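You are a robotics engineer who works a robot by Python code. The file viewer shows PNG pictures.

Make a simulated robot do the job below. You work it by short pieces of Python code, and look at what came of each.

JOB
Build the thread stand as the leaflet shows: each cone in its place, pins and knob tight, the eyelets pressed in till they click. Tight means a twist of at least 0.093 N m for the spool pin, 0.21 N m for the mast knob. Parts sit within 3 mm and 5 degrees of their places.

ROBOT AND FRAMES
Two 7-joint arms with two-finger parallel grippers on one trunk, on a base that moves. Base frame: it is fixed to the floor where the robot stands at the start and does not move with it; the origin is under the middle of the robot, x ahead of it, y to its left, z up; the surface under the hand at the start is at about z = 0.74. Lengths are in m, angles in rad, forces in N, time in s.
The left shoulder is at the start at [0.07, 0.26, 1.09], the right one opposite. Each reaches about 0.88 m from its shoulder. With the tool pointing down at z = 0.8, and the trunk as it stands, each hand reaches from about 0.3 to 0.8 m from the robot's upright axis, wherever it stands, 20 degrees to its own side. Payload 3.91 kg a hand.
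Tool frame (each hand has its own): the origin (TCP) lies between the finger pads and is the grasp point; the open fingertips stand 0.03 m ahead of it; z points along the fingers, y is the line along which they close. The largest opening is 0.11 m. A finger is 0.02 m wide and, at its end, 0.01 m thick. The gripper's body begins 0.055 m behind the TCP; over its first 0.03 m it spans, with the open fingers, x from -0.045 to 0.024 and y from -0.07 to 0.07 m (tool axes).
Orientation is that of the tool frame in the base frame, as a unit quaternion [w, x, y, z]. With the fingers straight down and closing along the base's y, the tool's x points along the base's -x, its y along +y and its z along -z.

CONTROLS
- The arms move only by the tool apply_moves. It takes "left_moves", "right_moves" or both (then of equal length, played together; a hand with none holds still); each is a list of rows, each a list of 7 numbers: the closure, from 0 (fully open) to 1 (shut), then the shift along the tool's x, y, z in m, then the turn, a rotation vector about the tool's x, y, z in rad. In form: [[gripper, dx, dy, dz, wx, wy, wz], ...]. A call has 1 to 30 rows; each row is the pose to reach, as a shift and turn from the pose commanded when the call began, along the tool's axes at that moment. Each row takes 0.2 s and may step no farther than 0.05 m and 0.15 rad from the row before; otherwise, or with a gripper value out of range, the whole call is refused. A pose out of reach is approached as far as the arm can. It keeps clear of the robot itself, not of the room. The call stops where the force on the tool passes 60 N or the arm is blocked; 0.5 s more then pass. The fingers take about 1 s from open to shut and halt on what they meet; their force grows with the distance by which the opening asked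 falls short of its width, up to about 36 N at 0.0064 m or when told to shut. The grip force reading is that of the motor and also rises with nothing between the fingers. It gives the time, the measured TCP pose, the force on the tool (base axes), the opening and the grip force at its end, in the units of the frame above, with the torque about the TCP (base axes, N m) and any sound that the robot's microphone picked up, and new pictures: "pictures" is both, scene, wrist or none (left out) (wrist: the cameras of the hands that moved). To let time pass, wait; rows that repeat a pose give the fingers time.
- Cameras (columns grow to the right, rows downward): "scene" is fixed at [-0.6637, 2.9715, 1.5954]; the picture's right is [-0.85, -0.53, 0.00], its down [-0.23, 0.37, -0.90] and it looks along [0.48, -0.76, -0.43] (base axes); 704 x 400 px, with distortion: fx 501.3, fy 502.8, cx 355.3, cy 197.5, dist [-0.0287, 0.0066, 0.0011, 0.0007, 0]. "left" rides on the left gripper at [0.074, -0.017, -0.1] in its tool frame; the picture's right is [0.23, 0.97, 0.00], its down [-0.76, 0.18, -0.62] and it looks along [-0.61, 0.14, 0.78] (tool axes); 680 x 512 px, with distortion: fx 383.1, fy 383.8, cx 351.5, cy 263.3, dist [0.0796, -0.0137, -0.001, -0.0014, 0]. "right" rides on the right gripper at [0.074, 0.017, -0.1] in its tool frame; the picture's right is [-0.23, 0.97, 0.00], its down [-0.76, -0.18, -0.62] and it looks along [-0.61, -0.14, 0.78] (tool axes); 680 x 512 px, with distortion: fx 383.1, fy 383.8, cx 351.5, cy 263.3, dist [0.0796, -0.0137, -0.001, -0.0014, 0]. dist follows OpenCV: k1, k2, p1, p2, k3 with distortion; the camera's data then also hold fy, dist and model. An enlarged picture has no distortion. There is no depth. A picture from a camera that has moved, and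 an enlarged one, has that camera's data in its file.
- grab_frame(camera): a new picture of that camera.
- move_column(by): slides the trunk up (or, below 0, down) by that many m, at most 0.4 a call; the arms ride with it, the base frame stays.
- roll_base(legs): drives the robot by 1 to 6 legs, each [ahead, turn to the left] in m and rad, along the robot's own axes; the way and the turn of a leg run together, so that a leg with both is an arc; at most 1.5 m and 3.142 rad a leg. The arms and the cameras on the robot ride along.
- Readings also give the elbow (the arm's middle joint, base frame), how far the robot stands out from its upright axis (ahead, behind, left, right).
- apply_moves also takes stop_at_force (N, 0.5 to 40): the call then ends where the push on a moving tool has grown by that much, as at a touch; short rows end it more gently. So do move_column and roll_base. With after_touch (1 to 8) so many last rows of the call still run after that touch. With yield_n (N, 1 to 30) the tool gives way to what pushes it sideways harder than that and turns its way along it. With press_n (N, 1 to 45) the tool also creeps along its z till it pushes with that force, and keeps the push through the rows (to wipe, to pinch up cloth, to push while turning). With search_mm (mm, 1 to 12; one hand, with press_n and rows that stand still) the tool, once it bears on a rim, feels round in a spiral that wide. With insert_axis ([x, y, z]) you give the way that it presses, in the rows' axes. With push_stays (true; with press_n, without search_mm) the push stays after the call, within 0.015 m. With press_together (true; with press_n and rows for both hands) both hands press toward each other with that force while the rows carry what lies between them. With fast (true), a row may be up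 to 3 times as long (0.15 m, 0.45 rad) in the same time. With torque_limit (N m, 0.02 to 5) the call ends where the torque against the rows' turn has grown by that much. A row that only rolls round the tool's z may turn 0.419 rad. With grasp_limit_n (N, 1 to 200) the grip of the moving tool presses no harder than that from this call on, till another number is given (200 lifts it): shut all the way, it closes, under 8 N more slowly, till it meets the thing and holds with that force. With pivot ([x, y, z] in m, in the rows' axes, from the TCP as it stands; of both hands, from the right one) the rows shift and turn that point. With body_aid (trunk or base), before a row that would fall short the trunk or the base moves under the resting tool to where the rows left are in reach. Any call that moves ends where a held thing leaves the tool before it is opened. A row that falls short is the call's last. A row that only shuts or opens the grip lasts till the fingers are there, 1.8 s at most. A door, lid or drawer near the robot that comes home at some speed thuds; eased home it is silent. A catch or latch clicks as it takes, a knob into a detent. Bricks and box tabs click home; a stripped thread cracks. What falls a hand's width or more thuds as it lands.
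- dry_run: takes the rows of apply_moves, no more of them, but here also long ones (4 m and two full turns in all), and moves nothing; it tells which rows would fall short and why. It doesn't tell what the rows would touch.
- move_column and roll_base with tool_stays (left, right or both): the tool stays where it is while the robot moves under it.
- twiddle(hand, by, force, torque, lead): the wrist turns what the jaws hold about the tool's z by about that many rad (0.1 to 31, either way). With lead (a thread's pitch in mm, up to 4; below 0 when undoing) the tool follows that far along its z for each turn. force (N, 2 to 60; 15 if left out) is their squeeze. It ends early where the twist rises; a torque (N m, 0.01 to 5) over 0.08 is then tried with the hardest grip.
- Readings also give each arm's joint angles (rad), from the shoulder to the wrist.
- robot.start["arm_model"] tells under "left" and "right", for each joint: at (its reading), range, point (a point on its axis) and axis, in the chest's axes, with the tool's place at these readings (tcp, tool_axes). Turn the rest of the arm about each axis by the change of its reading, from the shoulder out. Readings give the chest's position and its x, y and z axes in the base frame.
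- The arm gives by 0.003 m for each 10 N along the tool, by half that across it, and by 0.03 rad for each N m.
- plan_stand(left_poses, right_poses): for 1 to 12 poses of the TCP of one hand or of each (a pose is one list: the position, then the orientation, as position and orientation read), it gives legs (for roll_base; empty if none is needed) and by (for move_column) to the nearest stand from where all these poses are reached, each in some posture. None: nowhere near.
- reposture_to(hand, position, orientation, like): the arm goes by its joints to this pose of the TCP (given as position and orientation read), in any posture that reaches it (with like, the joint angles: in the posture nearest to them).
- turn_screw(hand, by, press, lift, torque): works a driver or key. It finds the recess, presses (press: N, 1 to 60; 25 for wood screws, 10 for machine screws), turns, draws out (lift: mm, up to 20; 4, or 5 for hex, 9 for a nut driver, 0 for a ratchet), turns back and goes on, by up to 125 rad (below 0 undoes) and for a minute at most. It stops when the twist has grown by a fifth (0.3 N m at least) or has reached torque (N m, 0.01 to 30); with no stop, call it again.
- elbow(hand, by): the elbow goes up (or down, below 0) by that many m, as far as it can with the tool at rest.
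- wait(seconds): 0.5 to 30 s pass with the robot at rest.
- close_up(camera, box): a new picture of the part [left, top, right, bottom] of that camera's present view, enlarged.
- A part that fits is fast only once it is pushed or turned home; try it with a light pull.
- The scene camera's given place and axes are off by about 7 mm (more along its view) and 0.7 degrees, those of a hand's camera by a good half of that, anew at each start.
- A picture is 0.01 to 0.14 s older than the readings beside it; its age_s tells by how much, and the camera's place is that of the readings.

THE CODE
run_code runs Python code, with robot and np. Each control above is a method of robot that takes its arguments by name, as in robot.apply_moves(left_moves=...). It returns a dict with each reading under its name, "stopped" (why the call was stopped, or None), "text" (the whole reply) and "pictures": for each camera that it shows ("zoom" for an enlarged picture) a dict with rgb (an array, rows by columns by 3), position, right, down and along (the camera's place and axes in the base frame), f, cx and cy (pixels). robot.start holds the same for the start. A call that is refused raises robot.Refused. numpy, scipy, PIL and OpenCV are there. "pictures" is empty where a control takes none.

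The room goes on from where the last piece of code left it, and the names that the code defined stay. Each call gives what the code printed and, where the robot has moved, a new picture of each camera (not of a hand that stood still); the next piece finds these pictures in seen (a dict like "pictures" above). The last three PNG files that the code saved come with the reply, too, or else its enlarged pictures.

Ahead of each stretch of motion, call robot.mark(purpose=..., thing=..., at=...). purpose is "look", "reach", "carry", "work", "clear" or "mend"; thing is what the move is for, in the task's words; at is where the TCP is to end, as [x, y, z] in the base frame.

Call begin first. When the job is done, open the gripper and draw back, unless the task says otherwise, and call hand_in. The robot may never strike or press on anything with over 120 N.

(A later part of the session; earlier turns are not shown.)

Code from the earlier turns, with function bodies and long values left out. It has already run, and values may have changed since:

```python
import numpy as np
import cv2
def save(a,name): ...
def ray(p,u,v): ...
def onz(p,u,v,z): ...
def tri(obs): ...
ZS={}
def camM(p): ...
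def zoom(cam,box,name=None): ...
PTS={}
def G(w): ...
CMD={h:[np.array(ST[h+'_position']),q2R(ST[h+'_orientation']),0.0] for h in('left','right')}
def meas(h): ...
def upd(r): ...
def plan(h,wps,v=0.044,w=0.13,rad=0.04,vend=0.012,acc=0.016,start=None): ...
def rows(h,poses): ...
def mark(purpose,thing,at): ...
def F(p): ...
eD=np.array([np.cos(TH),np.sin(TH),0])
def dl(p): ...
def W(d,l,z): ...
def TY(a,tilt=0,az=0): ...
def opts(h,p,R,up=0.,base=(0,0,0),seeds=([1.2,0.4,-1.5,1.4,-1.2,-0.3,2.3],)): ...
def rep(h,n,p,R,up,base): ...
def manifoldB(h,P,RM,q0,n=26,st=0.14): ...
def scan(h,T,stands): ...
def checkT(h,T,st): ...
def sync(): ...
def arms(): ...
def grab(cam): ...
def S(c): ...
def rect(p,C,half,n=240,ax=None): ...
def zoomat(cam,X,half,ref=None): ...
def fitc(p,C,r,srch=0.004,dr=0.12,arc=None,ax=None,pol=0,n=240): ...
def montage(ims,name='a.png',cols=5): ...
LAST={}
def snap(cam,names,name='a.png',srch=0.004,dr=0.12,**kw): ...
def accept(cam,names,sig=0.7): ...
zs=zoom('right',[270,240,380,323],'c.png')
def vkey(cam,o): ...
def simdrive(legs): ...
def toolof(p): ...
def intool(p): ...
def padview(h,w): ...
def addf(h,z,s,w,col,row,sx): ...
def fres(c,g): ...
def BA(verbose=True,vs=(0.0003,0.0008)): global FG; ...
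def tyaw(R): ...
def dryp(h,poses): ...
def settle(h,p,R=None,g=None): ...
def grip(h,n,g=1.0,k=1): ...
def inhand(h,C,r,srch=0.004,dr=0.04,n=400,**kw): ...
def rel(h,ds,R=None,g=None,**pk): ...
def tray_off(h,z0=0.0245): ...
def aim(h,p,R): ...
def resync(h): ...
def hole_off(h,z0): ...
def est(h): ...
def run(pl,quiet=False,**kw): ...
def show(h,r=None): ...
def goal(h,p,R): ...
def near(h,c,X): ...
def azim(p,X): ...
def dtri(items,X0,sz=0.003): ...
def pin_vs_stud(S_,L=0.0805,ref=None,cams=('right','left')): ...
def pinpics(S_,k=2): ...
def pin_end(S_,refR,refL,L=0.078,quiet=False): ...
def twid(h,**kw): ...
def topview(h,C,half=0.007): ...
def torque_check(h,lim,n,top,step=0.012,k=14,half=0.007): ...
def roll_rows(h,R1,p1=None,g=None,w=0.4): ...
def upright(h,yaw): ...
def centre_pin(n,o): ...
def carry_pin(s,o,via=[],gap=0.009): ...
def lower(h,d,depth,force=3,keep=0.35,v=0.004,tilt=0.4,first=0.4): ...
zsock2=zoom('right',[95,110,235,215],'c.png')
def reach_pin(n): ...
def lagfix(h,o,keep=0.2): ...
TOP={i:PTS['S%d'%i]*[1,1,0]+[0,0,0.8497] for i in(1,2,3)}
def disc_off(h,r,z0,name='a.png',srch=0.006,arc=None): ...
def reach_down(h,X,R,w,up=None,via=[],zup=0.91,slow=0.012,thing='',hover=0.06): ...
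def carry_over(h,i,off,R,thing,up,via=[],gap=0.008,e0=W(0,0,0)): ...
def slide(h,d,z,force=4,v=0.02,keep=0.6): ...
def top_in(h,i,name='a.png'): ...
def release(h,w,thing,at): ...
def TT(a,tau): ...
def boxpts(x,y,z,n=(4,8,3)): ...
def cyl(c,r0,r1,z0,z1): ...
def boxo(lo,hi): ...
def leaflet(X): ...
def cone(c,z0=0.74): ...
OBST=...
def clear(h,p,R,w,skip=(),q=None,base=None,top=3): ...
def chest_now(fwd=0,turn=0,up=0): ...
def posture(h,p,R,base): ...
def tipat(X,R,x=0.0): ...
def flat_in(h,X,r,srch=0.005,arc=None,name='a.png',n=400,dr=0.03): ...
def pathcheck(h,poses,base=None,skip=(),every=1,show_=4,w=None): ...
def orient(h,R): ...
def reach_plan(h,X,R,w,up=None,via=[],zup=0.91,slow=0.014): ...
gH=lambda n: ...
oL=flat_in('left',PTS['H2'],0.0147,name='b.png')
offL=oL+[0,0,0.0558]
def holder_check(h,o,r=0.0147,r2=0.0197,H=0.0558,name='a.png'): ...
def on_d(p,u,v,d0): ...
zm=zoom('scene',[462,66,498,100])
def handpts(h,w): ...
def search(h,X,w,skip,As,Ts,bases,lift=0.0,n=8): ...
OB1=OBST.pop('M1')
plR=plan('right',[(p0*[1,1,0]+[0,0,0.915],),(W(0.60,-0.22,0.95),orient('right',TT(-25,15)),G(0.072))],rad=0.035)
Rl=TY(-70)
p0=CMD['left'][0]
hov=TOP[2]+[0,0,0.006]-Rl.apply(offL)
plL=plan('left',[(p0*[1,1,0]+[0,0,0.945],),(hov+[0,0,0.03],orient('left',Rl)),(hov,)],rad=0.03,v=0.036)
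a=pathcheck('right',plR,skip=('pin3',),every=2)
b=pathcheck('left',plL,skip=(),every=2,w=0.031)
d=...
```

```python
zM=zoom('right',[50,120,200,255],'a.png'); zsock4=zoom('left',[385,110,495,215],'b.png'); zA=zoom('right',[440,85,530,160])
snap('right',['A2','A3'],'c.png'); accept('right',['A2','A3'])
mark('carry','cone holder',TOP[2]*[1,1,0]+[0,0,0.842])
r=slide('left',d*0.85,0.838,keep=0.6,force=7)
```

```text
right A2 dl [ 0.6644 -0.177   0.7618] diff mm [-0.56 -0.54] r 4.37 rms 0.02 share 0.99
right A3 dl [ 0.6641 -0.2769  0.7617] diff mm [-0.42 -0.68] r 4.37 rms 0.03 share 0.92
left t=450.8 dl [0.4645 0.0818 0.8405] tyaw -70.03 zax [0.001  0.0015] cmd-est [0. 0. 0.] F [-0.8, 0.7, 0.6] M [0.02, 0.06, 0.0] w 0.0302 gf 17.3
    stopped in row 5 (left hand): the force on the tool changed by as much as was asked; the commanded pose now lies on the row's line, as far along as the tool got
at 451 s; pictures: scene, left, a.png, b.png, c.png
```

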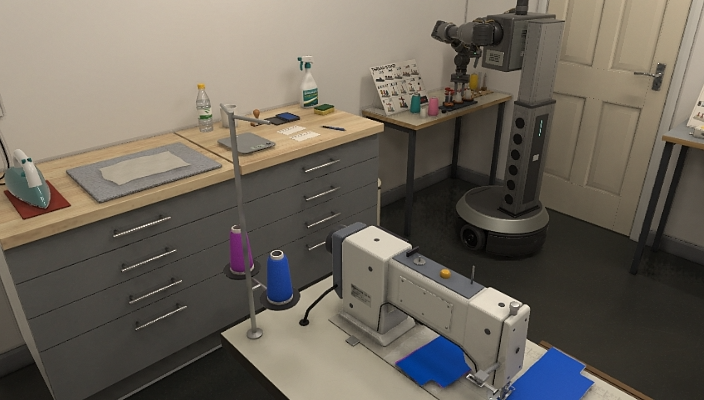

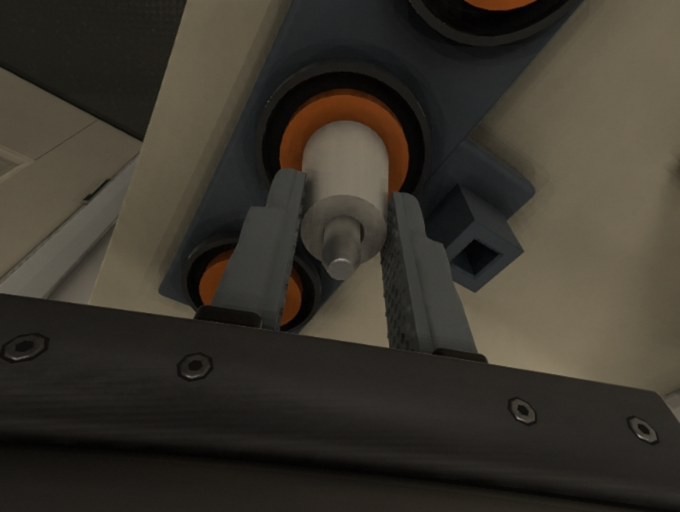

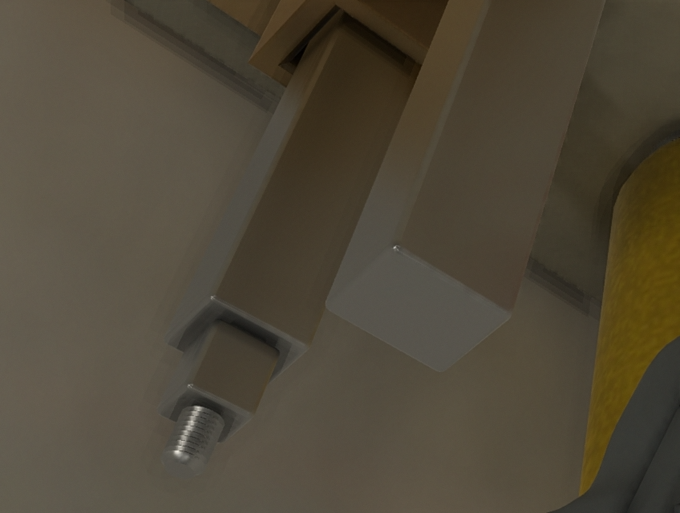

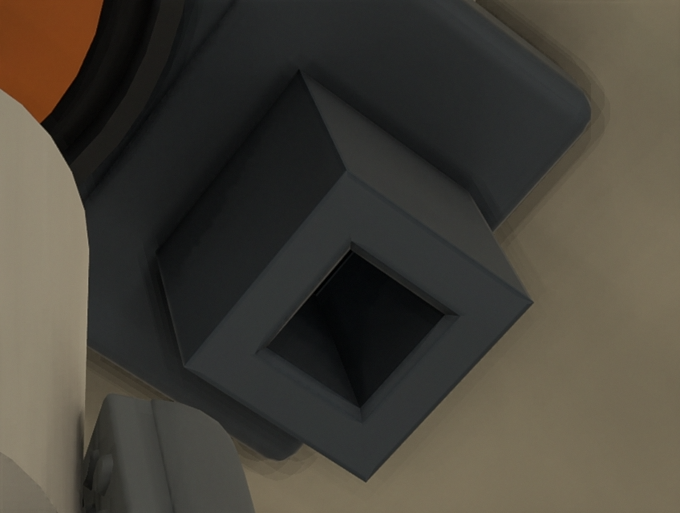

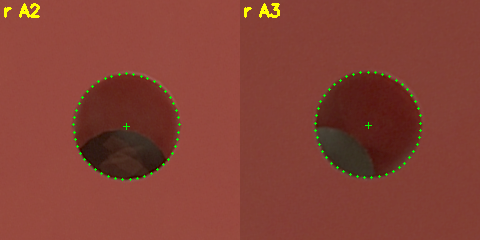

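```python
release('left',0.046,'cone holder',CMD['left'][0]+[0,0,0.08])
plL=reach_plan('left',gH('H1')+[0,0,0.001],TY(-80),0.052,up=0.925,zup=0.925)
if pathcheck('left',plL,skip=('pin2',),every=1)>8 and dryp('left',plL):
    mark('reach','cone holder',gH('H1')); run({'left':plL})
    oL=flat_in('left',PTS['H1'],0.0147)
    if np.hypot(oL[0],oL[1])<0.004:
        grip('left',20); oL=flat_in('left',PTS['H1'],0.0147); offL=oL+[0,0,0.0558]
        d=carry_over('left',1,offL,orient('left',TY(-70)),'cone holder',0.965,via=[(W(0.46,0.28,0.965),)],gap=0.006)
        holder_check('left',oL,r2=0.0194)
```

```text
left min joint margin 0.27 [(19, 'pink', 'body', [0.45, 0.45, 0.81]), (24, 'teal', 'body', [0.45, 0.45, 0.81]), (39, 'table', 'finger', [0.45, 0.45, 0.81]), (41, 'socket', 'finger', [0.46, 0.08, 0.86])]
left every row is in reach
left t=455.3 dl [0.4537 0.4503 0.8101] tyaw -79.88 zax [-0.0009 -0.002 ] cmd-est [ 0.8 -3.1 -1.1] F [-0.6, 0.4, 0.0] M [-0.02, -0.02, -0.01] w 0.0525 gf 0.1
in tool [-3.3  0.7 14.1] by size [-3.1  0.6 13.8] share 0.90
left t=456.8 dl [0.4542 0.4499 0.8097] tyaw -79.87 zax [-0.0014 -0.0018] cmd-est [ 0.4 -2.7 -0.7] F [0.6, 0.6, -0.7] M [-0.01, 0.0, 0.01] w 0.0307 gf 18.0
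in tool [-3.  -0.1 13.6] by size [-2.6 -0.1 13. ] share 0.84
left every row is in reach
left t=459.9 dl [0.4628 0.1889 0.9241] tyaw -70.19 zax [-0.0004  0.0035] cmd-est [ 0.2 -3.4  0.7] F [-0.8, 0.3, -0.2] M [0.03, 0.0, -0.01] w 0.0307 gf 17.4
pin - part mm [ 0.5 -3.4 -5.3]
top [-2.8 -0.1 13.3] r 14.73 bottom [-3.   0.2 69.1] r 19.60 share 1.00
at 460 s; pictures: scene, left, a.png
```

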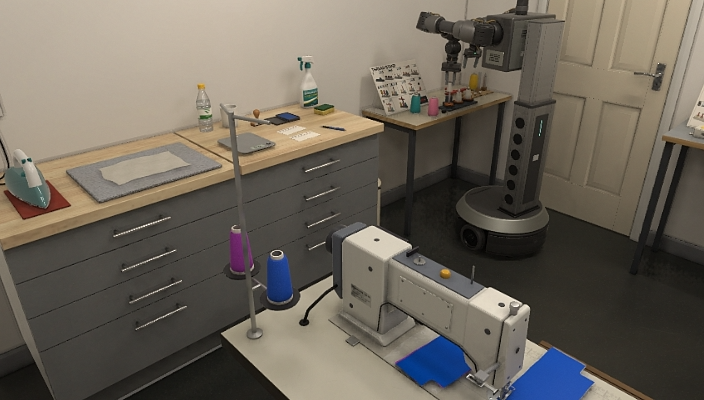

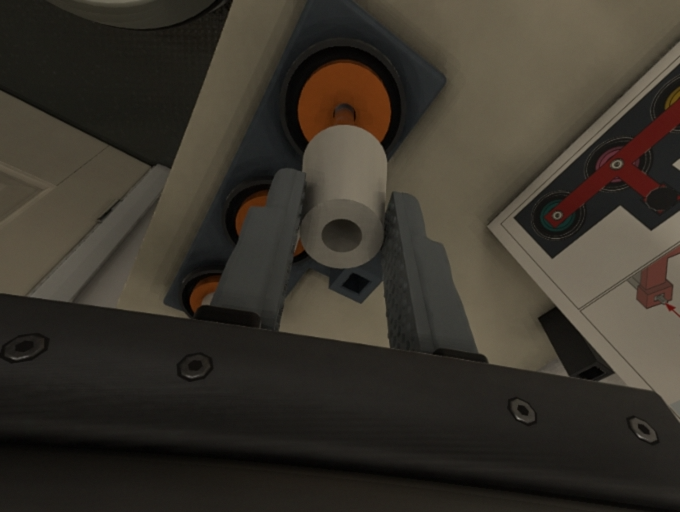

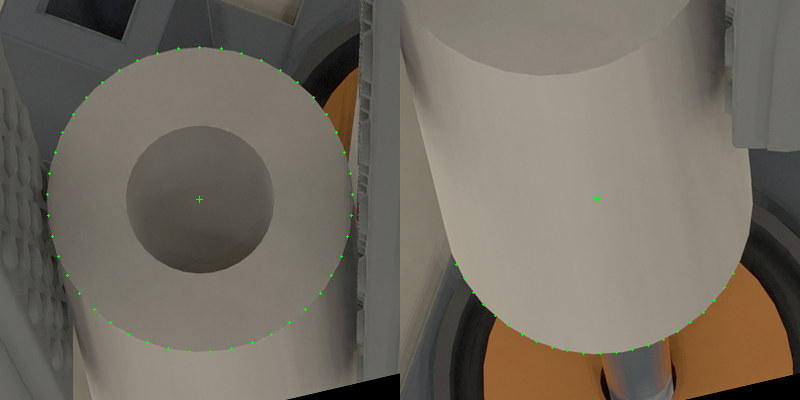

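```python
import re
def run(pl,quiet=False,**kw):
    n=max(len(v) for v in pl.values()); pl={h:list(v)+[v[-1]]*(n-len(v)) for h,v in pl.items()}
    for i in range(0,n,30):
        st={h:CMD[h] for h in pl}
        r=upd(robot.apply_moves(**{h+'_moves':rows(h,v[i:i+30]) for h,v in pl.items()},**kw))
        for h,v in pl.items():
            seg=[st[h]]+v[i:i+30]; e=seg[-1]; CMD[h]=[np.array(e[0]),e[1],e[2]]; p,R=meas(h); s=r['stopped'] or ''
            if "row's line" in s:
                k=int(re.search(r'row (\d+)',s).group(1)); a,b=seg[k-1],seg[k]; u=b[0]-a[0]; pe,Re=est(h)
                CMD[h]=[a[0]+u*((pe-a[0])@u)/max(u@u,1e-12),b[1],b[2]]
            elif 'press_n' in kw and not s:
                pe,Re=est(h); u=e[1].apply(kw.get('insert_axis',[0,0,1])); u=u/np.linalg.norm(u)
                CMD[h]=[pe if 'search_mm' in kw else e[0]+u*((pe-e[0])@u),e[1],e[2]]
            elif s or 'yield_n' in kw or np.linalg.norm(p-e[0])>0.009:
                pe,Re=est(h); CMD[h]=[pe,Re if ((Re*e[1].inv()).magnitude()>0.015 or 'measured' in s) else e[1],e[2]]
        if r['stopped']: break
    if not quiet:
        for h in pl: show(h,r if h==list(pl)[-1] else None)
    return r
zsl=zoom('left',[520,290,640,385],'a.png')
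CMD['left'][0]=CMD['left'][0]+W(0,0.0028,0)      # my note of the command was off by this much
mark('carry','cone holder',TOP[1]*[1,1,0]+[0,0,0.844])
r=slide('left',d*0.85,0.841,keep=0.8,force=7)
```

```text
left t=464.0 dl [0.4645 0.1848 0.8436] tyaw -70.18 zax [-0.0005  0.0051] cmd-est [-1.   0.8  0. ] F [2.3, 2.9, 1.0] M [0.07, -0.01, -0.01] w 0.0307 gf 17.2
    stopped in row 5 (left hand): the force on the tool changed by as much as was asked; the commanded pose now lies on the row's line, as far along as the tool got
at 464 s; pictures: scene, left, a.png
```

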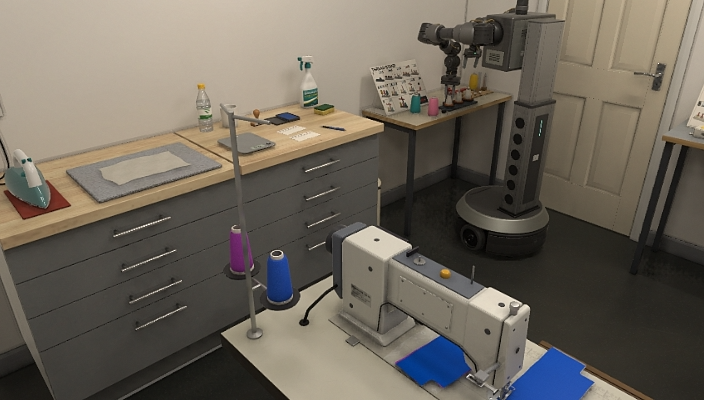

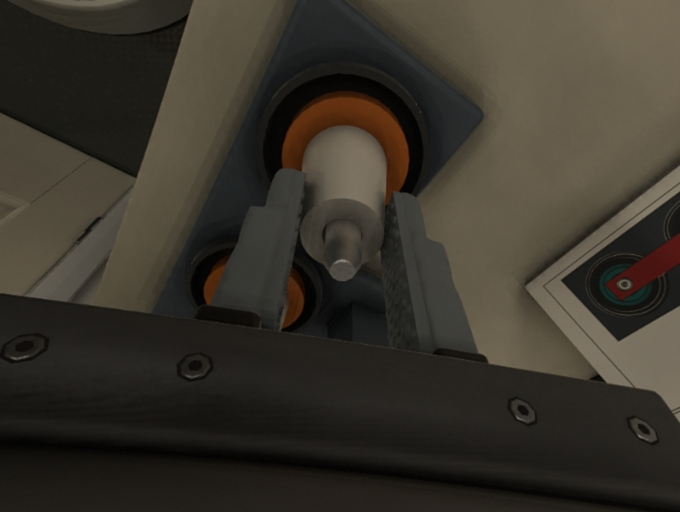

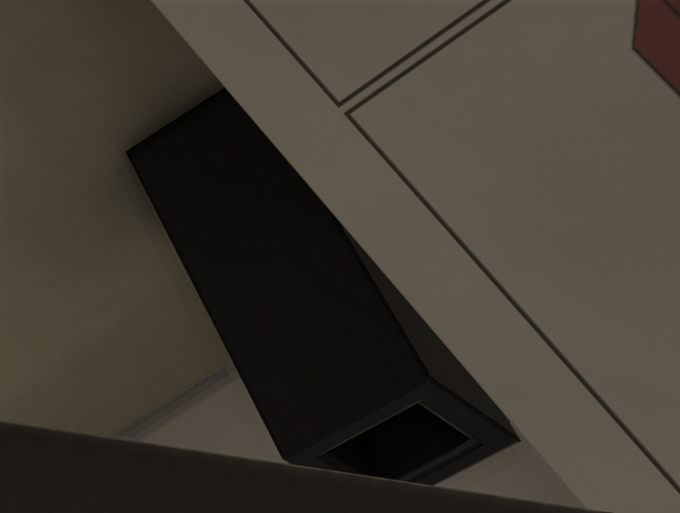

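```python
def T2(obs): X,e=tri([(F(p),u,v) for p,u,v in obs]); return dl(X),e
def quad(p,pts,z): 
    Q=np.array([dl(onz(F(p),u,v,z)) for u,v in pts]); s=[np.linalg.norm(Q[i]-Q[i-1]) for i in range(4)]
    an=[(np.degrees(np.arctan2(*(Q[i]-Q[i-1])[1::-1]))+45)%90-45 for i in range(4)]; return Q.mean(0),np.round(np.array(s)*1e3,1),np.round(an,1)
s4=[(346,169),(533,302),(366,482),(185,366)]; s2=[(46,149),(443,158),(523,501),(170,494)]
for z in(0.792,0.795,0.798): print('socket',z,quad(zsock4,s4,z),quad(zsock2,s2,z))
print('socket mouth',quad(zsock4,[(351,241),(459,315),(363,423),(256,353)],0.795),quad(zsock2,[(152,229),(383,235),(437,437),(220,433)],0.795))
print('M1 top',T2([(zM,419,308),(ZS['c'],362.2,39.8)])); print('M2 stud',T2([(zM,184,464),(ZS['c'],417.2,44.2)]))
z=T2([(zM,419,308),(ZS['c'],362.2,39.8)])[0][2]; print(quad(zM,[(396,245),(513,314),(441,373),(326,305)],z))
print('sleeve corner',T2([(zs,298,339),(zsl,283,460)]),T2([(zs,392,395),(zsl,429,376)]),T2([(zs,316,148),(zsl,126,151)]))
print('sleeve',quad(zs,[(227,404),(298,339),(392,395),(319,458)],0.808))
print('teal'); search('left',PTS['teal']*[1,1,0]+[0,0,0.828],0.074,('teal',),(-105,-90,-75,-60,-45),(0,10,18),[(0,0,0)],lift=0.12,n=6)
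print('teal on 3'); search('left',TOP[3]*[1,1,0]+[0,0,0.863],0.074,('pin3',),(-105,-90,-75,-60,-45),(0,10,18),[(0,0,0)],lift=0.10,n=6)
```

```text
socket 0.792 (array([0.5402, 0.0815, 0.792 ]), array([32.1, 32.2, 32.2, 32.1]), array([ 0.2, -0.4, -0.1, -0.4])) (array([0.5394, 0.0831, 0.792 ]), array([32.1, 32. , 32.1, 32.1]), array([-0.4, -0.1, -0.2, -0.1]))
socket 0.795 (array([0.5388, 0.0824, 0.795 ]), array([31.7, 31.8, 31.8, 31.7]), array([ 0.2, -0.4, -0.1, -0.4])) (array([0.5378, 0.0816, 0.795 ]), array([31.5, 31.4, 31.5, 31.4]), array([-0.4, -0.1, -0.2, -0.1]))
socket 0.798 (array([0.5373, 0.0832, 0.798 ]), array([31.3, 31.4, 31.3, 31.3]), array([ 0.2, -0.4, -0.1, -0.4])) (array([0.5363, 0.0801, 0.798 ]), array([30.8, 30.7, 30.8, 30.8]), array([-0.4, -0.1, -0.2, -0.1]))
socket mouth (array([0.5388, 0.0824, 0.795 ]), array([18.5, 18.4, 18.6, 18.6]), array([-0.2, -0. ,  0.6, -0.4])) (array([0.5379, 0.0817, 0.795 ]), array([18.7, 18.7, 18.6, 18.9]), array([-0.4, -0.3,  0.2,  0.1]))
M1 top (array([ 0.573 , -0.3075,  0.8876]), [0.0002, 0.0002])
M2 stud (array([ 0.5715, -0.376 ,  0.875 ]), [0.0003, 0.0003])
(array([ 0.5732, -0.3081,  0.8876]), array([15.2, 15.3, 16.1, 15.6]), array([-1.6,  0.7, -0.4, -2.6]))
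sleeve corner (array([0.7477, 0.1084, 0.8111]), [0.0006, 0.0006]) (array([0.75  , 0.1353, 0.8108]), [0.0003, 0.0003]) (array([0.7484, 0.1086, 0.7408]), [0.0004, 0.0004])
sleeve (array([0.7642, 0.1217, 0.808 ]), array([27.1, 26.9, 27.2, 27.2]), array([-5.6, -5.2, -4.9, -5.4]))
teal
((0, 0, 0), -105, 10, np.float64(0.38), [(42, 'pink', 'finger'), (51, 'leaflet', 'finger')])
((0, 0, 0), -105, 18, np.float64(0.43), [(41, 'pink', 'finger'), (51, 'leaflet', 'finger')])
((0, 0, 0), -105, 0, np.float64(0.32), [(40, 'pink', 'finger'), (51, 'leaflet', 'finger')])
((0, 0, 0), -45, 0, np.float64(0.31), [(38, 'pink', 'finger'), (58, 'leaflet', 'finger')])
((0, 0, 0), -90, 18, np.float64(0.44), [(36, 'pink', 'finger'), (51, 'leaflet', 'finger')])
((0, 0, 0), -90, 10, np.float64(0.39), [(35, 'pink', 'finger'), (51, 'leaflet', 'finger')])
teal on 3
((0, 0, 0), -90, 18, np.float64(0.3), [(89, 'pin2', 'body'), (93, 'socket', 'finger')])
((0, 0, 0), -105, 18, np.float64(0.3), [(80, 'pin2', 'finger'), (103, 'socket', 'finger')])
((0, 0, 0), -75, 18, np.float64(0.29), [(80, 'pin2', 'finger'), (84, 'socket', 'finger')])
((0, 0, 0), -60, 18, np.float64(0.25), [(70, 'pin2', 'finger'), (78, 'socket', 'finger')])
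((0, 0, 0), -45, 18, np.float64(0.2), [(57, 'pin2', 'finger'), (75, 'socket', 'finger')])
((0, 0, 0), -90, 10, np.float64(0.2), [(92, 'pin2', 'finger'), (92, 'socket', 'finger')])
at 464 s; pictures: none, as the robot has not moved
```

```python
OBST['M1']=boxo((.564,-.317,.74),(.582,-.299,.888)); OBST['M2']=boxo((.563,-.386,.74),(.581,-.368,.876)); OBST['sleeve']=boxo((.747,.106,.74),(.777,.135,.811))
release('left',0.046,'cone holder',CMD['left'][0]+[0,0,0.08])
RT_=TT(-90,18); gC=lambda n,R:PTS[n]*[1,1,0]+[0,0,0.828]-R.apply([0,0,0.018])
X=gC('teal',RT_); plL=reach_plan('left',X,RT_,0.078,up=0.925,zup=0.925)
if pathcheck('left',plL,skip=('pin1','teal'))>8 and dryp('left',plL):
    mark('reach','teal cone',X); run({'left':plL})
    oL=flat_in('left',PTS['teal'],0.01345,dr=0.04)
    pe,Re=est('left'); print('axis offset at the grip',np.round(Re.inv().apply(pe+Re.apply(oL)-[0,0,0.028]-pe)*1e3,1))
```

```text
left min joint margin 0.40 [(34, 'pink', 'finger', [0.55, 0.4, 0.85]), (49, 'leaflet', 'finger', [0.55, 0.4, 0.85]), (67, 'stay', 'finger', [0.55, 0.4, 0.85]), (73, 'table', 'finger', [0.55, 0.4, 0.85])]
left every row is in reach
left t=467.6 dl [0.5539 0.4031 0.843 ] tyaw -89.78 zax [-0.0026 -0.311 ] cmd-est [-0.7  1.8  2.1] F [-0.5, 0.8, 0.0] M [0.0, -0.01, 0.0] w 0.0776 gf 0.1
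in tool [ -6.7  -0.3 -10.3] by size [ -7.1  -0.3 -10. ] share 0.79
axis offset at the grip [ 1.8 -0.2 16.5]
at 468 s; pictures: scene, left, a.png
```

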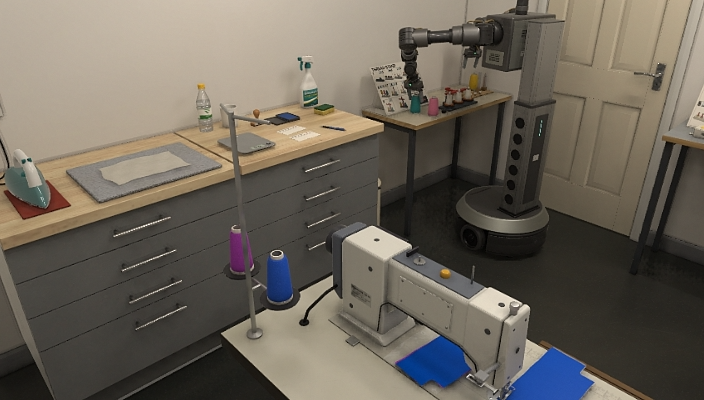

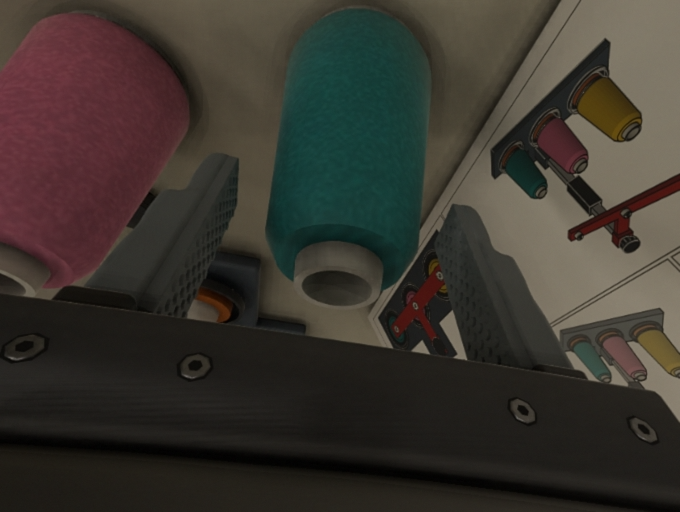

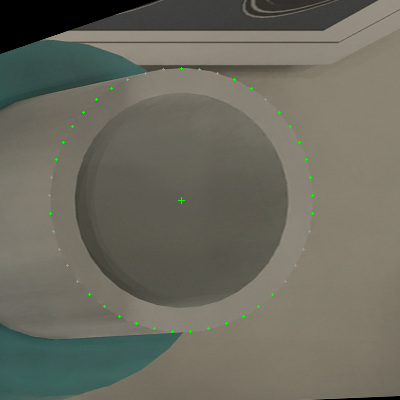

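```python
def cone_off(h,n):
    o=flat_in(h,PTS[n],0.01345,dr=0.04); dn=est(h)[1].inv().apply([0,0,-1.]); return o,dn,o+dn*0.1155
def cone_check(h,o,dn,name='a.png'):
    b=np.array([0,1.,0]); b-=dn*(b@dn); a=np.cross(dn,b); a*=-np.sign(a[0]); ref=intool(grab(h)); out=[]
    for C,r,arc in((o,0.01345,None),(o+dn*0.109,0.0315,(125,235))):
        z=intool(zoomat(h,C,r*1.15+0.006,ref)); c=fitc(z,C,r,0.005,0.04,arc=arc,ax=(a,b),n=400); out.append(c)
        print('   shift',np.round((c['C']-C)*1e3,1),'r %.2f share %.2f'%(c['r']*1e3,c['share']))
    montage([c['ov'] for c in out],name); return out[1]['C']
grip('left',28); oL,dn,offL=cone_off('left','teal'); b0=cone_check('left',oL,dn)
Rg=est('left')[1]
d=carry_over('left',3,offL,Rg,'teal cone',0.97,via=[(W(0.53,0.15,0.995),)],gap=0.006) if False else None
p0=CMD['left'][0]; hov=TOP[3]+[0,0,0.007]-Rg.apply(offL)
pl=plan('left',[(p0+[0,0,0.09],),(W(0.54,0.17,0.995),),(hov+[0,0,0.025],),(hov,)],rad=0.04,v=0.04)
if pathcheck('left',pl,skip=('teal',),w=0.054)>8 and dryp('left',pl+plan('left',[(hov-[0,0,0.085],)],start=pl[-1])):
    mark('carry','teal cone',hov); run({'left':pl}); arms()
    b1=cone_check('left',oL,dn,'b.png'); pe,Re=est('left'); d=TOP[3]-pe-Re.apply(offL+b1-b0); print(dl(d)*1e3)
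```

```text
left t=469.1 dl [0.5543 0.4037 0.8448] tyaw -89.70 zax [ 0.0005 -0.316 ] cmd-est [-1.1  1.2  0.3] F [-0.6, -0.4, 0.8] M [-0.05, 0.03, 0.0] w 0.0512 gf 24.5
in tool [-7.5  0.  -9.2] by size [-7.3 -0.  -9.5] share 0.88
   shift [ 0. -0. -0.] r 13.46 share 0.89
   shift [ 0.7 -0.8 -0.2] r 32.79 share 0.62
left min joint margin 0.31 [(49, 'pink', 'finger', [0.55, 0.4, 0.87]), (70, 'leaflet', 'finger', [0.55, 0.4, 0.87]), (82, 'pin3', 'finger', [0.46, -0.01, 0.96]), (89, 'stay', 'finger', [0.55, 0.4, 0.87])]
left every row is in reach
left t=472.7 dl [ 0.4642 -0.0134  0.9593] tyaw -89.60 zax [ 0.001  -0.3137] cmd-est [-1.1  0.6  1.7] F [-0.4, 0.5, -0.7] M [0.02, -0.03, -0.03] w 0.0512 gf 24.6
left q [1.648, -0.087, -1.812, 1.555, -1.016, 0.003, 1.824] elbow dl [0.4808 0.2983 1.266 ] tcp dl [ 0.4634 -0.0117  0.959 ]
right q [1.655, 0.538, -1.883, 1.4, -1.204, -0.124, 2.716] elbow dl [ 0.3492 -0.3121  1.2647] tcp dl [ 0.6013 -0.2198  0.9509]
chest [0.0527, 0.1658, 1.2447] base [0.053, 0.1657, -0.399] out [0.676, 0.284, 0.323, 0.509]
   shift [ 0.  0. -0.] r 13.45 share 0.81
   shift [-1.6  0.2  0.5] r 32.26 share 0.78
[-2.058   2.7155 -5.2524]
at 473 s; pictures: scene, left, a.png, b.png
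```

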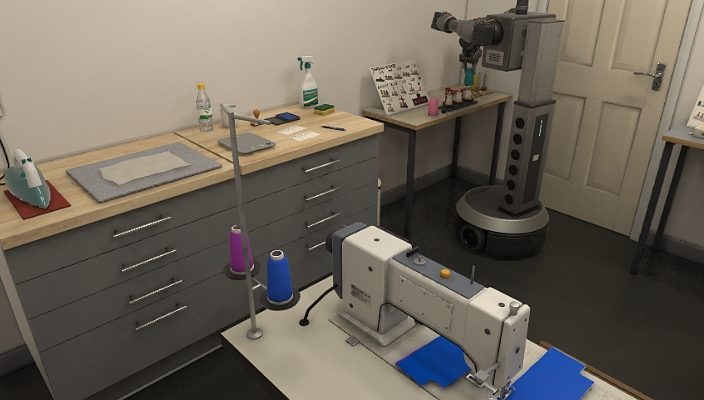

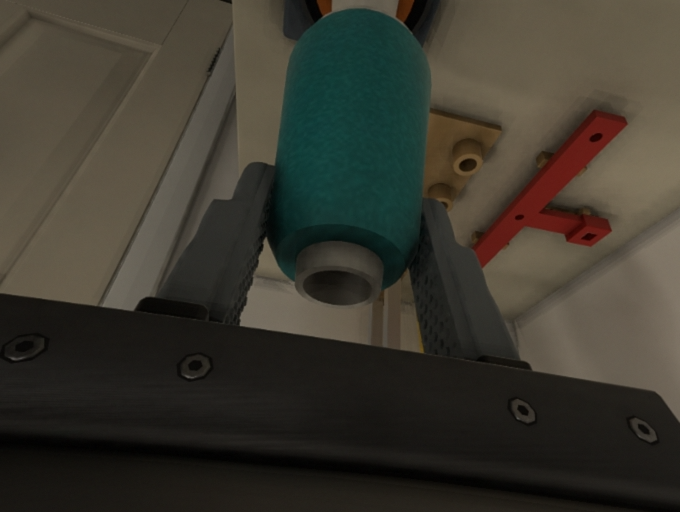

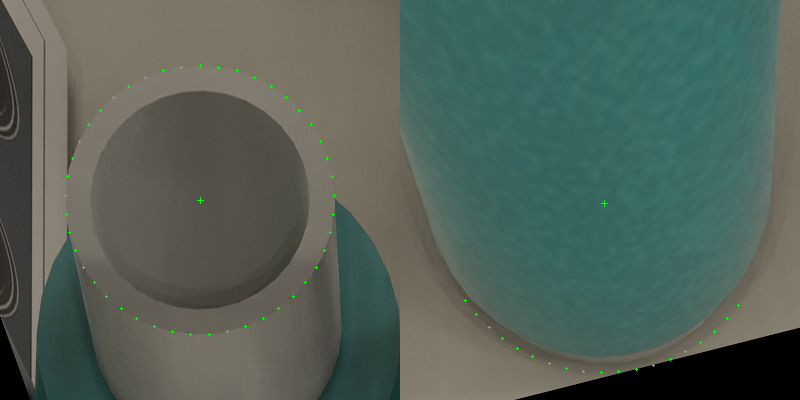

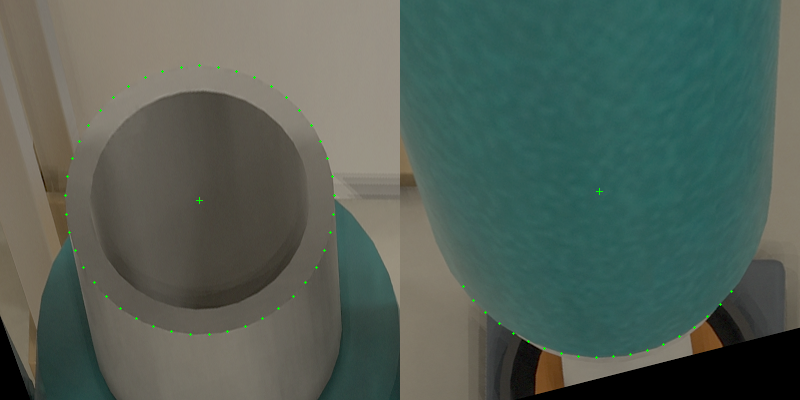

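```python
pe,Re=est('left'); d=TOP[3]-pe-Re.apply(offL); print(dl(d)*1e3)
mark('carry','teal cone',pe-[0,0,0.08])
r=slide('left',d,pe[2]+d[2]-0.075-0.004,keep=0.6,force=8)
pe,Re=est('left'); print('cone bottom',dl(pe+Re.apply(offL))); cone_check('left',oL,dn,'b.png')
zs_=zoom('scene',[438,78,482,112]); save(cv2.resize(zs_['rgb'],None,fx=2,fy=2,interpolation=cv2.INTER_CUBIC),'a.png')
```

```text
[-1.0471  0.2982 -5.2585]
left t=476.9 dl [ 0.4642 -0.0115  0.8781] tyaw -89.62 zax [ 0.0005 -0.3148] cmd-est [-1.6 -1.3  0. ] F [0.1, -0.7, 0.4] M [0.01, -0.06, -0.01] w 0.0512 gf 24.1
    stopped in row 5 (left hand): the force on the tool changed by as much as was asked; the commanded pose now lies on the row's line, as far along as the tool got
cone bottom [ 0.4642 -0.0154  0.7738]
   shift [-0.1 -0.   0. ] r 13.43 share 0.86
   shift [-1.6  0.3  0.5] r 32.36 share 0.62
at 477 s; pictures: scene, left, b.png, a.png
```

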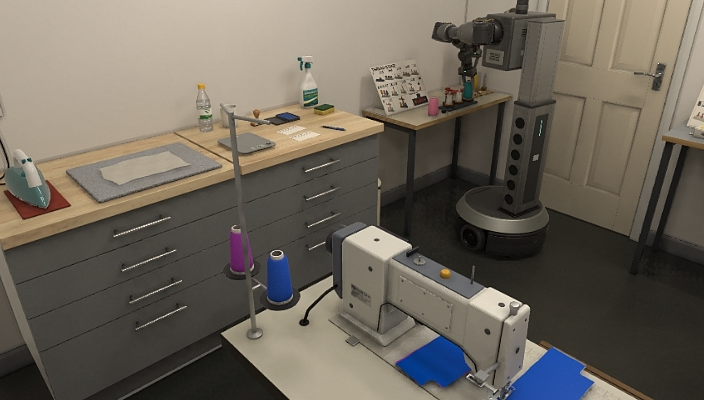

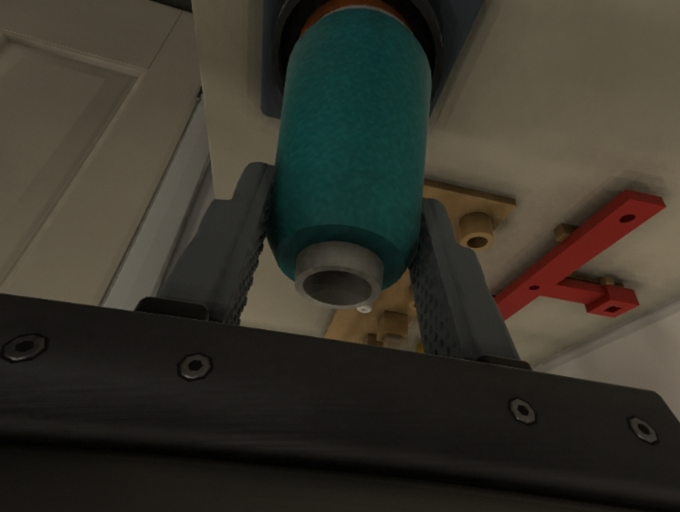

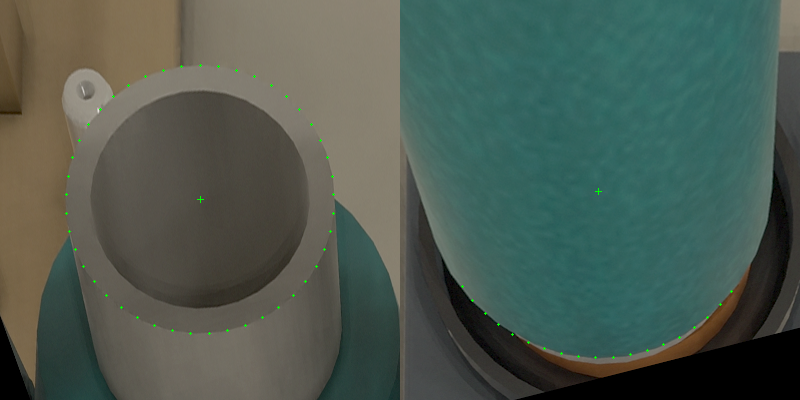

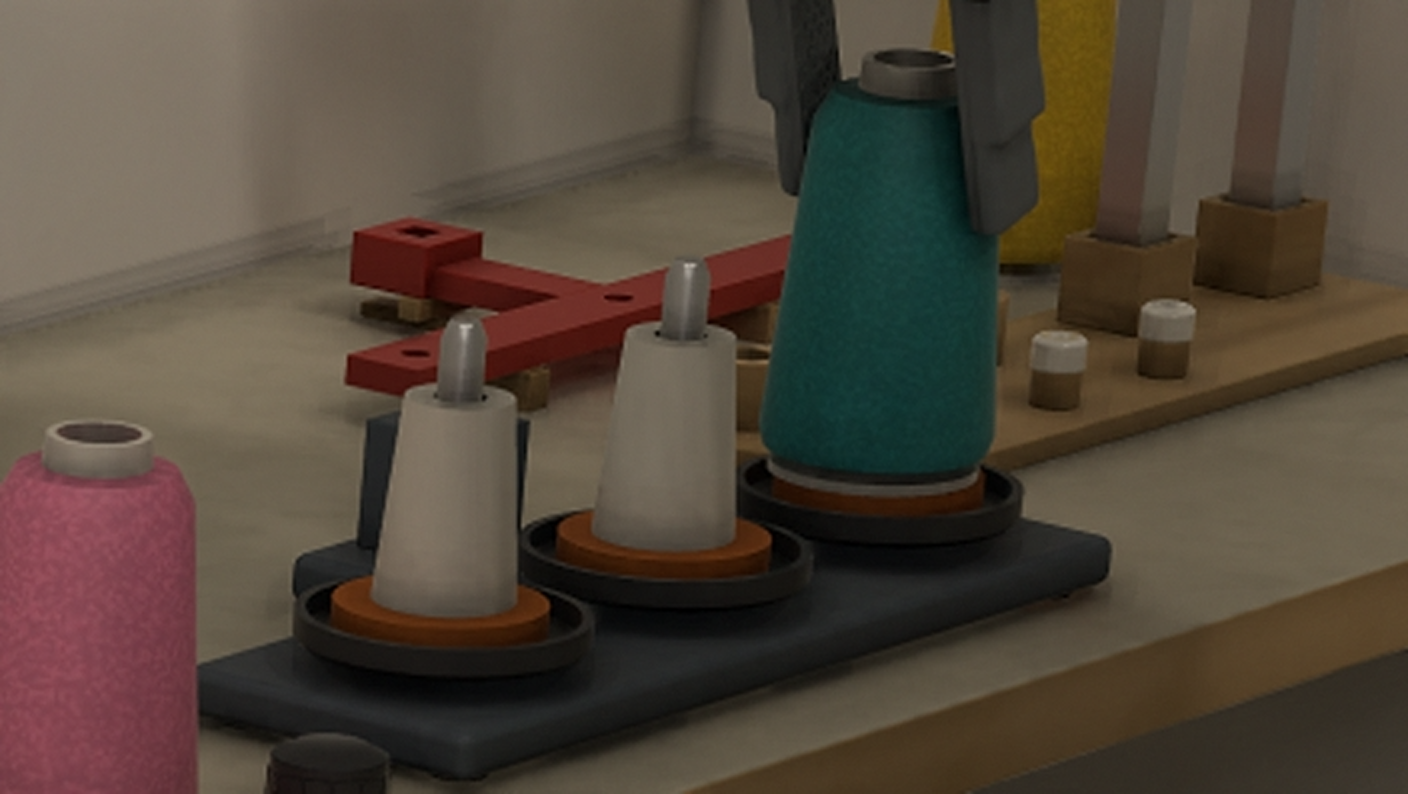

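```python
X=TOP[3]*[1,1,0]+[0,0,0.7715]; z=zoom('left',[230,0,480,188]); 
c1=fitc(z,X,0.0395,0.003,0.02,arc=(-20,30),n=500); c2=fitc(z,X,0.0395,0.003,0.02,arc=(150,200),n=500)
im=rect(F(z),X,0.05,700); im=np.clip(255*(im/255.)**0.5,0,255).astype(np.uint8).copy()
for r_ in(0.0365,0.0395):
    for a in np.radians(np.arange(0,360,6)): cv2.circle(im,(int(round(349.5-r_*np.sin(a)*6990)),int(round(349.5-r_*np.cos(a)*6990))),1,(0,255,0),-1)
save(im,'a.png'); pt,Rt=toolof(z); print('cone by this picture',dl(pt+Rt@offL),dl(pt+Rt@oL),'pin',dl(TOP[3]))
for n in('A1','A2'): snap('left',[n],'b.png')
```

```text
cone by this picture [ 0.4641 -0.0155  0.7743] [ 0.4641 -0.0156  0.8898] pin [ 0.4632 -0.0169  0.8497]
left A1 dl [ 0.6652 -0.0756  0.7617] diff mm [-0.18  1.04] r 4.34 rms 0.02 share 0.97
left A2 dl [ 0.6647 -0.1753  0.7618] diff mm [-0.28  1.21] r 4.32 rms 0.03 share 0.79
at 477 s; pictures: a.png, b.png
```

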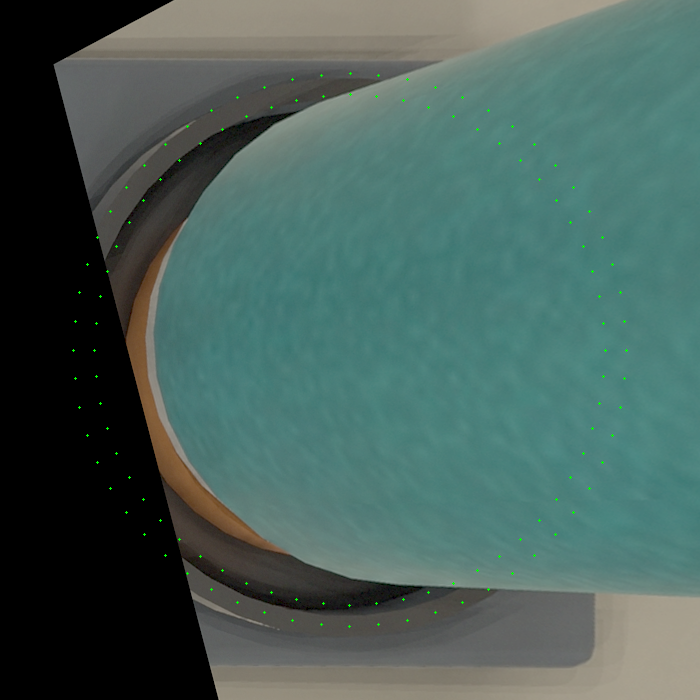

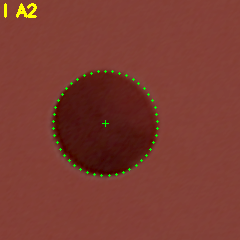

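```python
print('yellow'); search('right',PTS['yel']*[1,1,0]+[0,0,0.832],0.070,('yel',),(-55,-50,-45,-40,-35),(12,15,18,22),[(0,0,0)],lift=0.035,n=5)
OBST.pop('teal'); OBST['teal3']=cone(dl(TOP[3])[:2],0.775)
RY=TT(-45,18); XY=PTS['yel']*[1,1,0]+[0,0,0.832]-RY.apply([0,0,0.018])
plR=plan('right',[(XY+[0,0,0.09]+W(0,0.03,0),orient('right',RY),G(0.072)),(XY+[0,0,0.05],)],rad=0.03,v=0.025)
plR2=plan('right',[(XY,)],start=plR[-1],v=0.012)
pathcheck('right',plR+plR2,skip=('yel',),show_=5); dryp('right',plR+plR2)
Xp=gC('pink',TY(-90)); CMD['left'][2]=G(0.07); plL=reach_plan('left',Xp,TY(-90),0.078,up=0.955,zup=0.945); CMD['left'][2]=1.0
pathcheck('left',plL,skip=('pink','teal3')); dryp('left',plL)
```

```text
yellow
((0, 0, 0), -45, 15, np.float64(0.14), [(21, 'M2', 'body'), (21, 'rwall', 'body')])
((0, 0, 0), -40, 18, np.float64(0.42), [(19, 'M2', 'body'), (20, 'rwall', 'body')])
((0, 0, 0), -55, 18, np.float64(0.19), [(18, 'M2', 'body'), (28, 'M2', 'finger')])
((0, 0, 0), -50, 18, np.float64(0.32), [(18, 'M2', 'body'), (28, 'rwall', 'body')])
((0, 0, 0), -45, 18, np.float64(0.37), [(18, 'M2', 'body'), (24, 'rwall', 'body')])
right min joint margin 0.27 [(18, 'M2', 'body', [0.66, -0.37, 0.85]), (24, 'rwall', 'body', [0.66, -0.37, 0.9]), (27, 'M1', 'cam', [0.66, -0.37, 0.85]), (71, 'redarm', 'finger', [0.66, -0.37, 0.85]), (77, 'table', 'finger', [0.66, -0.37, 0.85])]
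right every row is in reach
left min joint margin 0.24 [(33, 'pin3', 'finger', [0.46, -0.01, 0.9]), (72, 'pin1', 'finger', [0.45, 0.19, 0.95]), (76, 'table', 'finger', [0.44, 0.37, 0.85]), (77, 'pin2', 'finger', [0.46, 0.1, 0.95])]
left every row is in reach
at 477 s; pictures: scene
```

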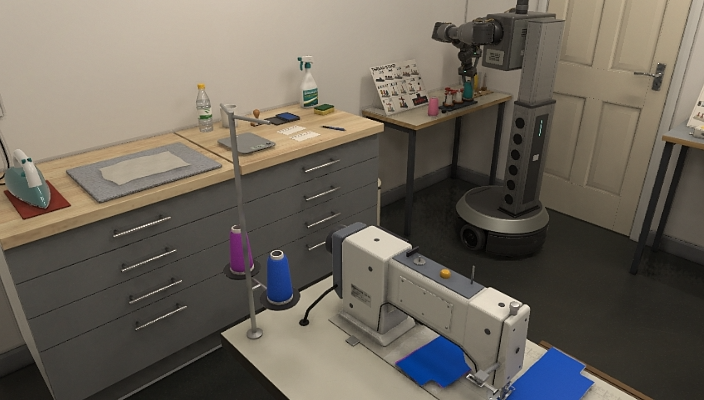

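```python
release('left',0.07,'teal cone',CMD['left'][0]+[0,0,0.08])
plL=reach_plan('left',Xp,TY(-90),0.078,up=0.955,zup=0.945)
mark('reach','yellow cone',XY); run({'left':plL,'right':plR}); arms()
oL=flat_in('left',PTS['pink'],0.01345,dr=0.04,name='a.png')
snap('right',['yel'],'b.png')
```

```text
left t=481.1 dl [0.4417 0.3653 0.8479] tyaw -90.28 zax [-0.003 -0.003] cmd-est [ 1.8  1.  -1.9] F [-0.1, 0.6, -0.7] M [0.0, -0.03, 0.0] w 0.078 gf 0.0
right t=481.1 dl [ 0.6577 -0.3668  0.901 ] tyaw -44.62 zax [ 0.2189 -0.2172] cmd-est [-1.2 -2.  -1.8] F [-0.4, 0.3, 0.5] M [-0.01, 0.02, -0.03] w 0.0726 gf 0.0
left q [1.531, 0.653, -2.087, 2.129, -1.114, -0.3, 1.571] elbow dl [0.4679 0.5734 1.2202] tcp dl [0.4429 0.3664 0.8481]
right q [1.506, 0.403, -1.984, 0.597, -1.065, 0.079, 2.485] elbow dl [ 0.3735 -0.2709  1.2095] tcp dl [ 0.6567 -0.3657  0.8999]
chest [0.0531, 0.1663, 1.2454] base [0.053, 0.1657, -0.399] out [0.765, 0.284, 0.546, 0.479]
in tool [ 1.4  1.1 -7.6] by size [ 1.1  1.2 -7.4] share 0.92
right yel dl [ 0.6581 -0.3685  0.8559] diff mm [-2.41  4.21] r 13.25 rms 0.03 share 0.54
at 481 s; pictures: scene, right, left, a.png, b.png
```

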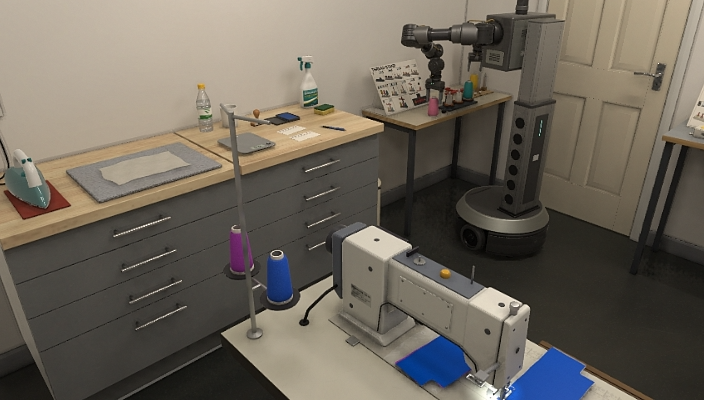

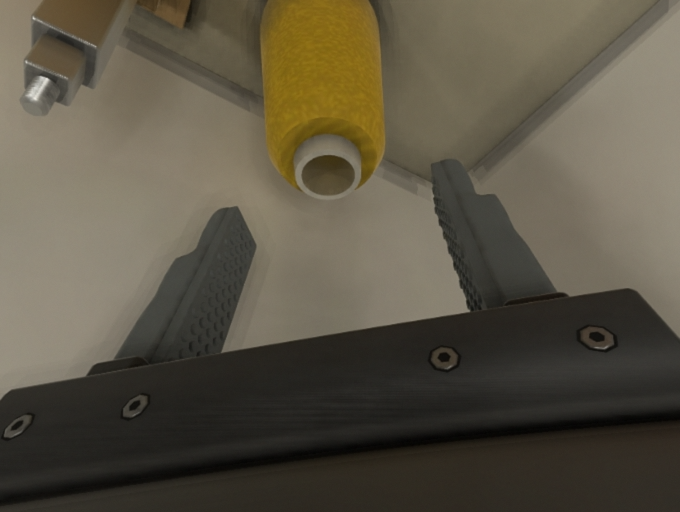

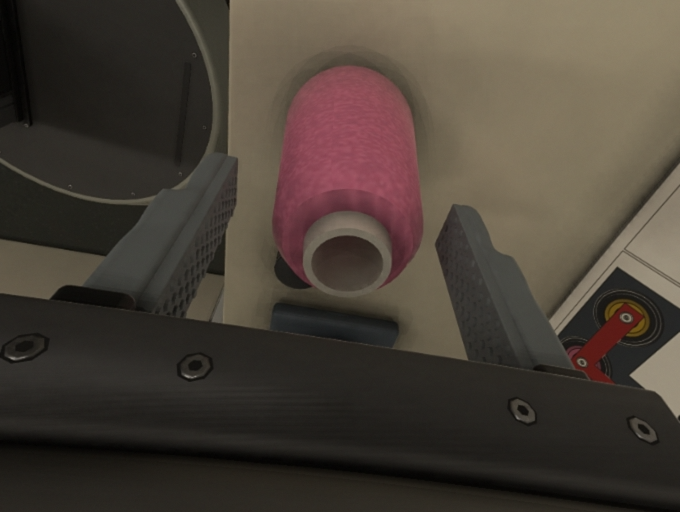

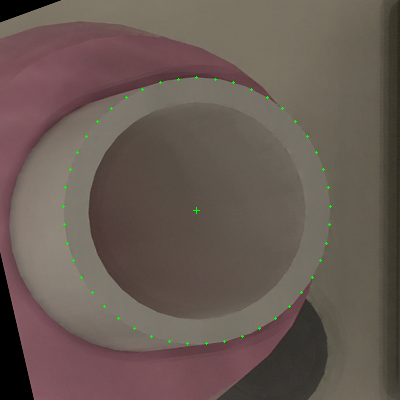

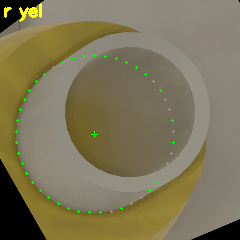

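```python
zM2=zoom('right',[0,0,160,120],'b.png')
snap('right',['yel'],'c.png',srch=0.0025,dr=0.02); Yc=LAST['right','yel']['C']; accept('right',['yel']); PTS['yel']=(PTS['yel']+Yc)/2
pe,Re=est('right'); X=Yc*[1,1,0]+[0,0,0.831]-RY.apply([0,0,0.018]); dd=(X-toolof(grab('right'))[0])-0.4*(CMD['right'][0]-pe); print(dl(dd))
r=run({'right':rel('right',[dd*[1,1,0.3],dd],v=0.015)},stop_at_force=5)
oR=flat_in('right',PTS['yel'],0.01345,dr=0.02,srch=0.003)
if not r['stopped'] and abs(oR[1])<0.004:
    run({h:[(CMD[h][0],CMD[h][1],1.0)] for h in CMD},grasp_limit_n=28)
    oL,dnL,offL=cone_off('left','pink'); oR=flat_in('right',PTS['yel'],0.01345,dr=0.02,srch=0.003); dnR=est('right')[1].inv().apply([0,0,-1.]); offR=oR+dnR*0.1155
```

```text
right yel dl [ 0.6618 -0.3744  0.8559] diff mm [ 1.33 -1.68] r 13.45 rms 0.02 share 0.84
[ 0.0003 -0.0025 -0.0525]
right t=483.6 dl [ 0.6578 -0.3697  0.8481] tyaw -45.08 zax [ 0.2157 -0.2177] cmd-est [-0.9 -1.6 -1.5] F [0.9, -0.2, 0.3] M [0.05, 0.03, 0.0] w 0.0726 gf 0.0
in tool [-6.7 -1.6 -5.7] by size [-6.5 -1.5 -5.9] share 0.81
left t=485.3 dl [0.4424 0.365  0.8482] tyaw -90.26 zax [-0.0019 -0.0028] cmd-est [ 1.1  1.4 -2.2] F [-0.4, 0.0, 0.7] M [-0.04, 0.02, 0.0] w 0.049 gf 24.5
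right t=485.3 dl [ 0.6585 -0.3699  0.8482] tyaw -45.09 zax [ 0.216  -0.2202] cmd-est [-1.6 -1.4 -1.6] F [-0.3, -0.2, 0.1] M [0.03, 0.0, -0.03] w 0.0481 gf 24.7
in tool [ 1.  -0.2 -7.7] by size [ 0.7 -0.1 -7.2] share 0.88
in tool [-5.9 -0.1 -5.2] by size [-5.7 -0.1 -5.5] share 0.84
at 485 s; pictures: scene, right, left, b.png, c.png, a.png
```

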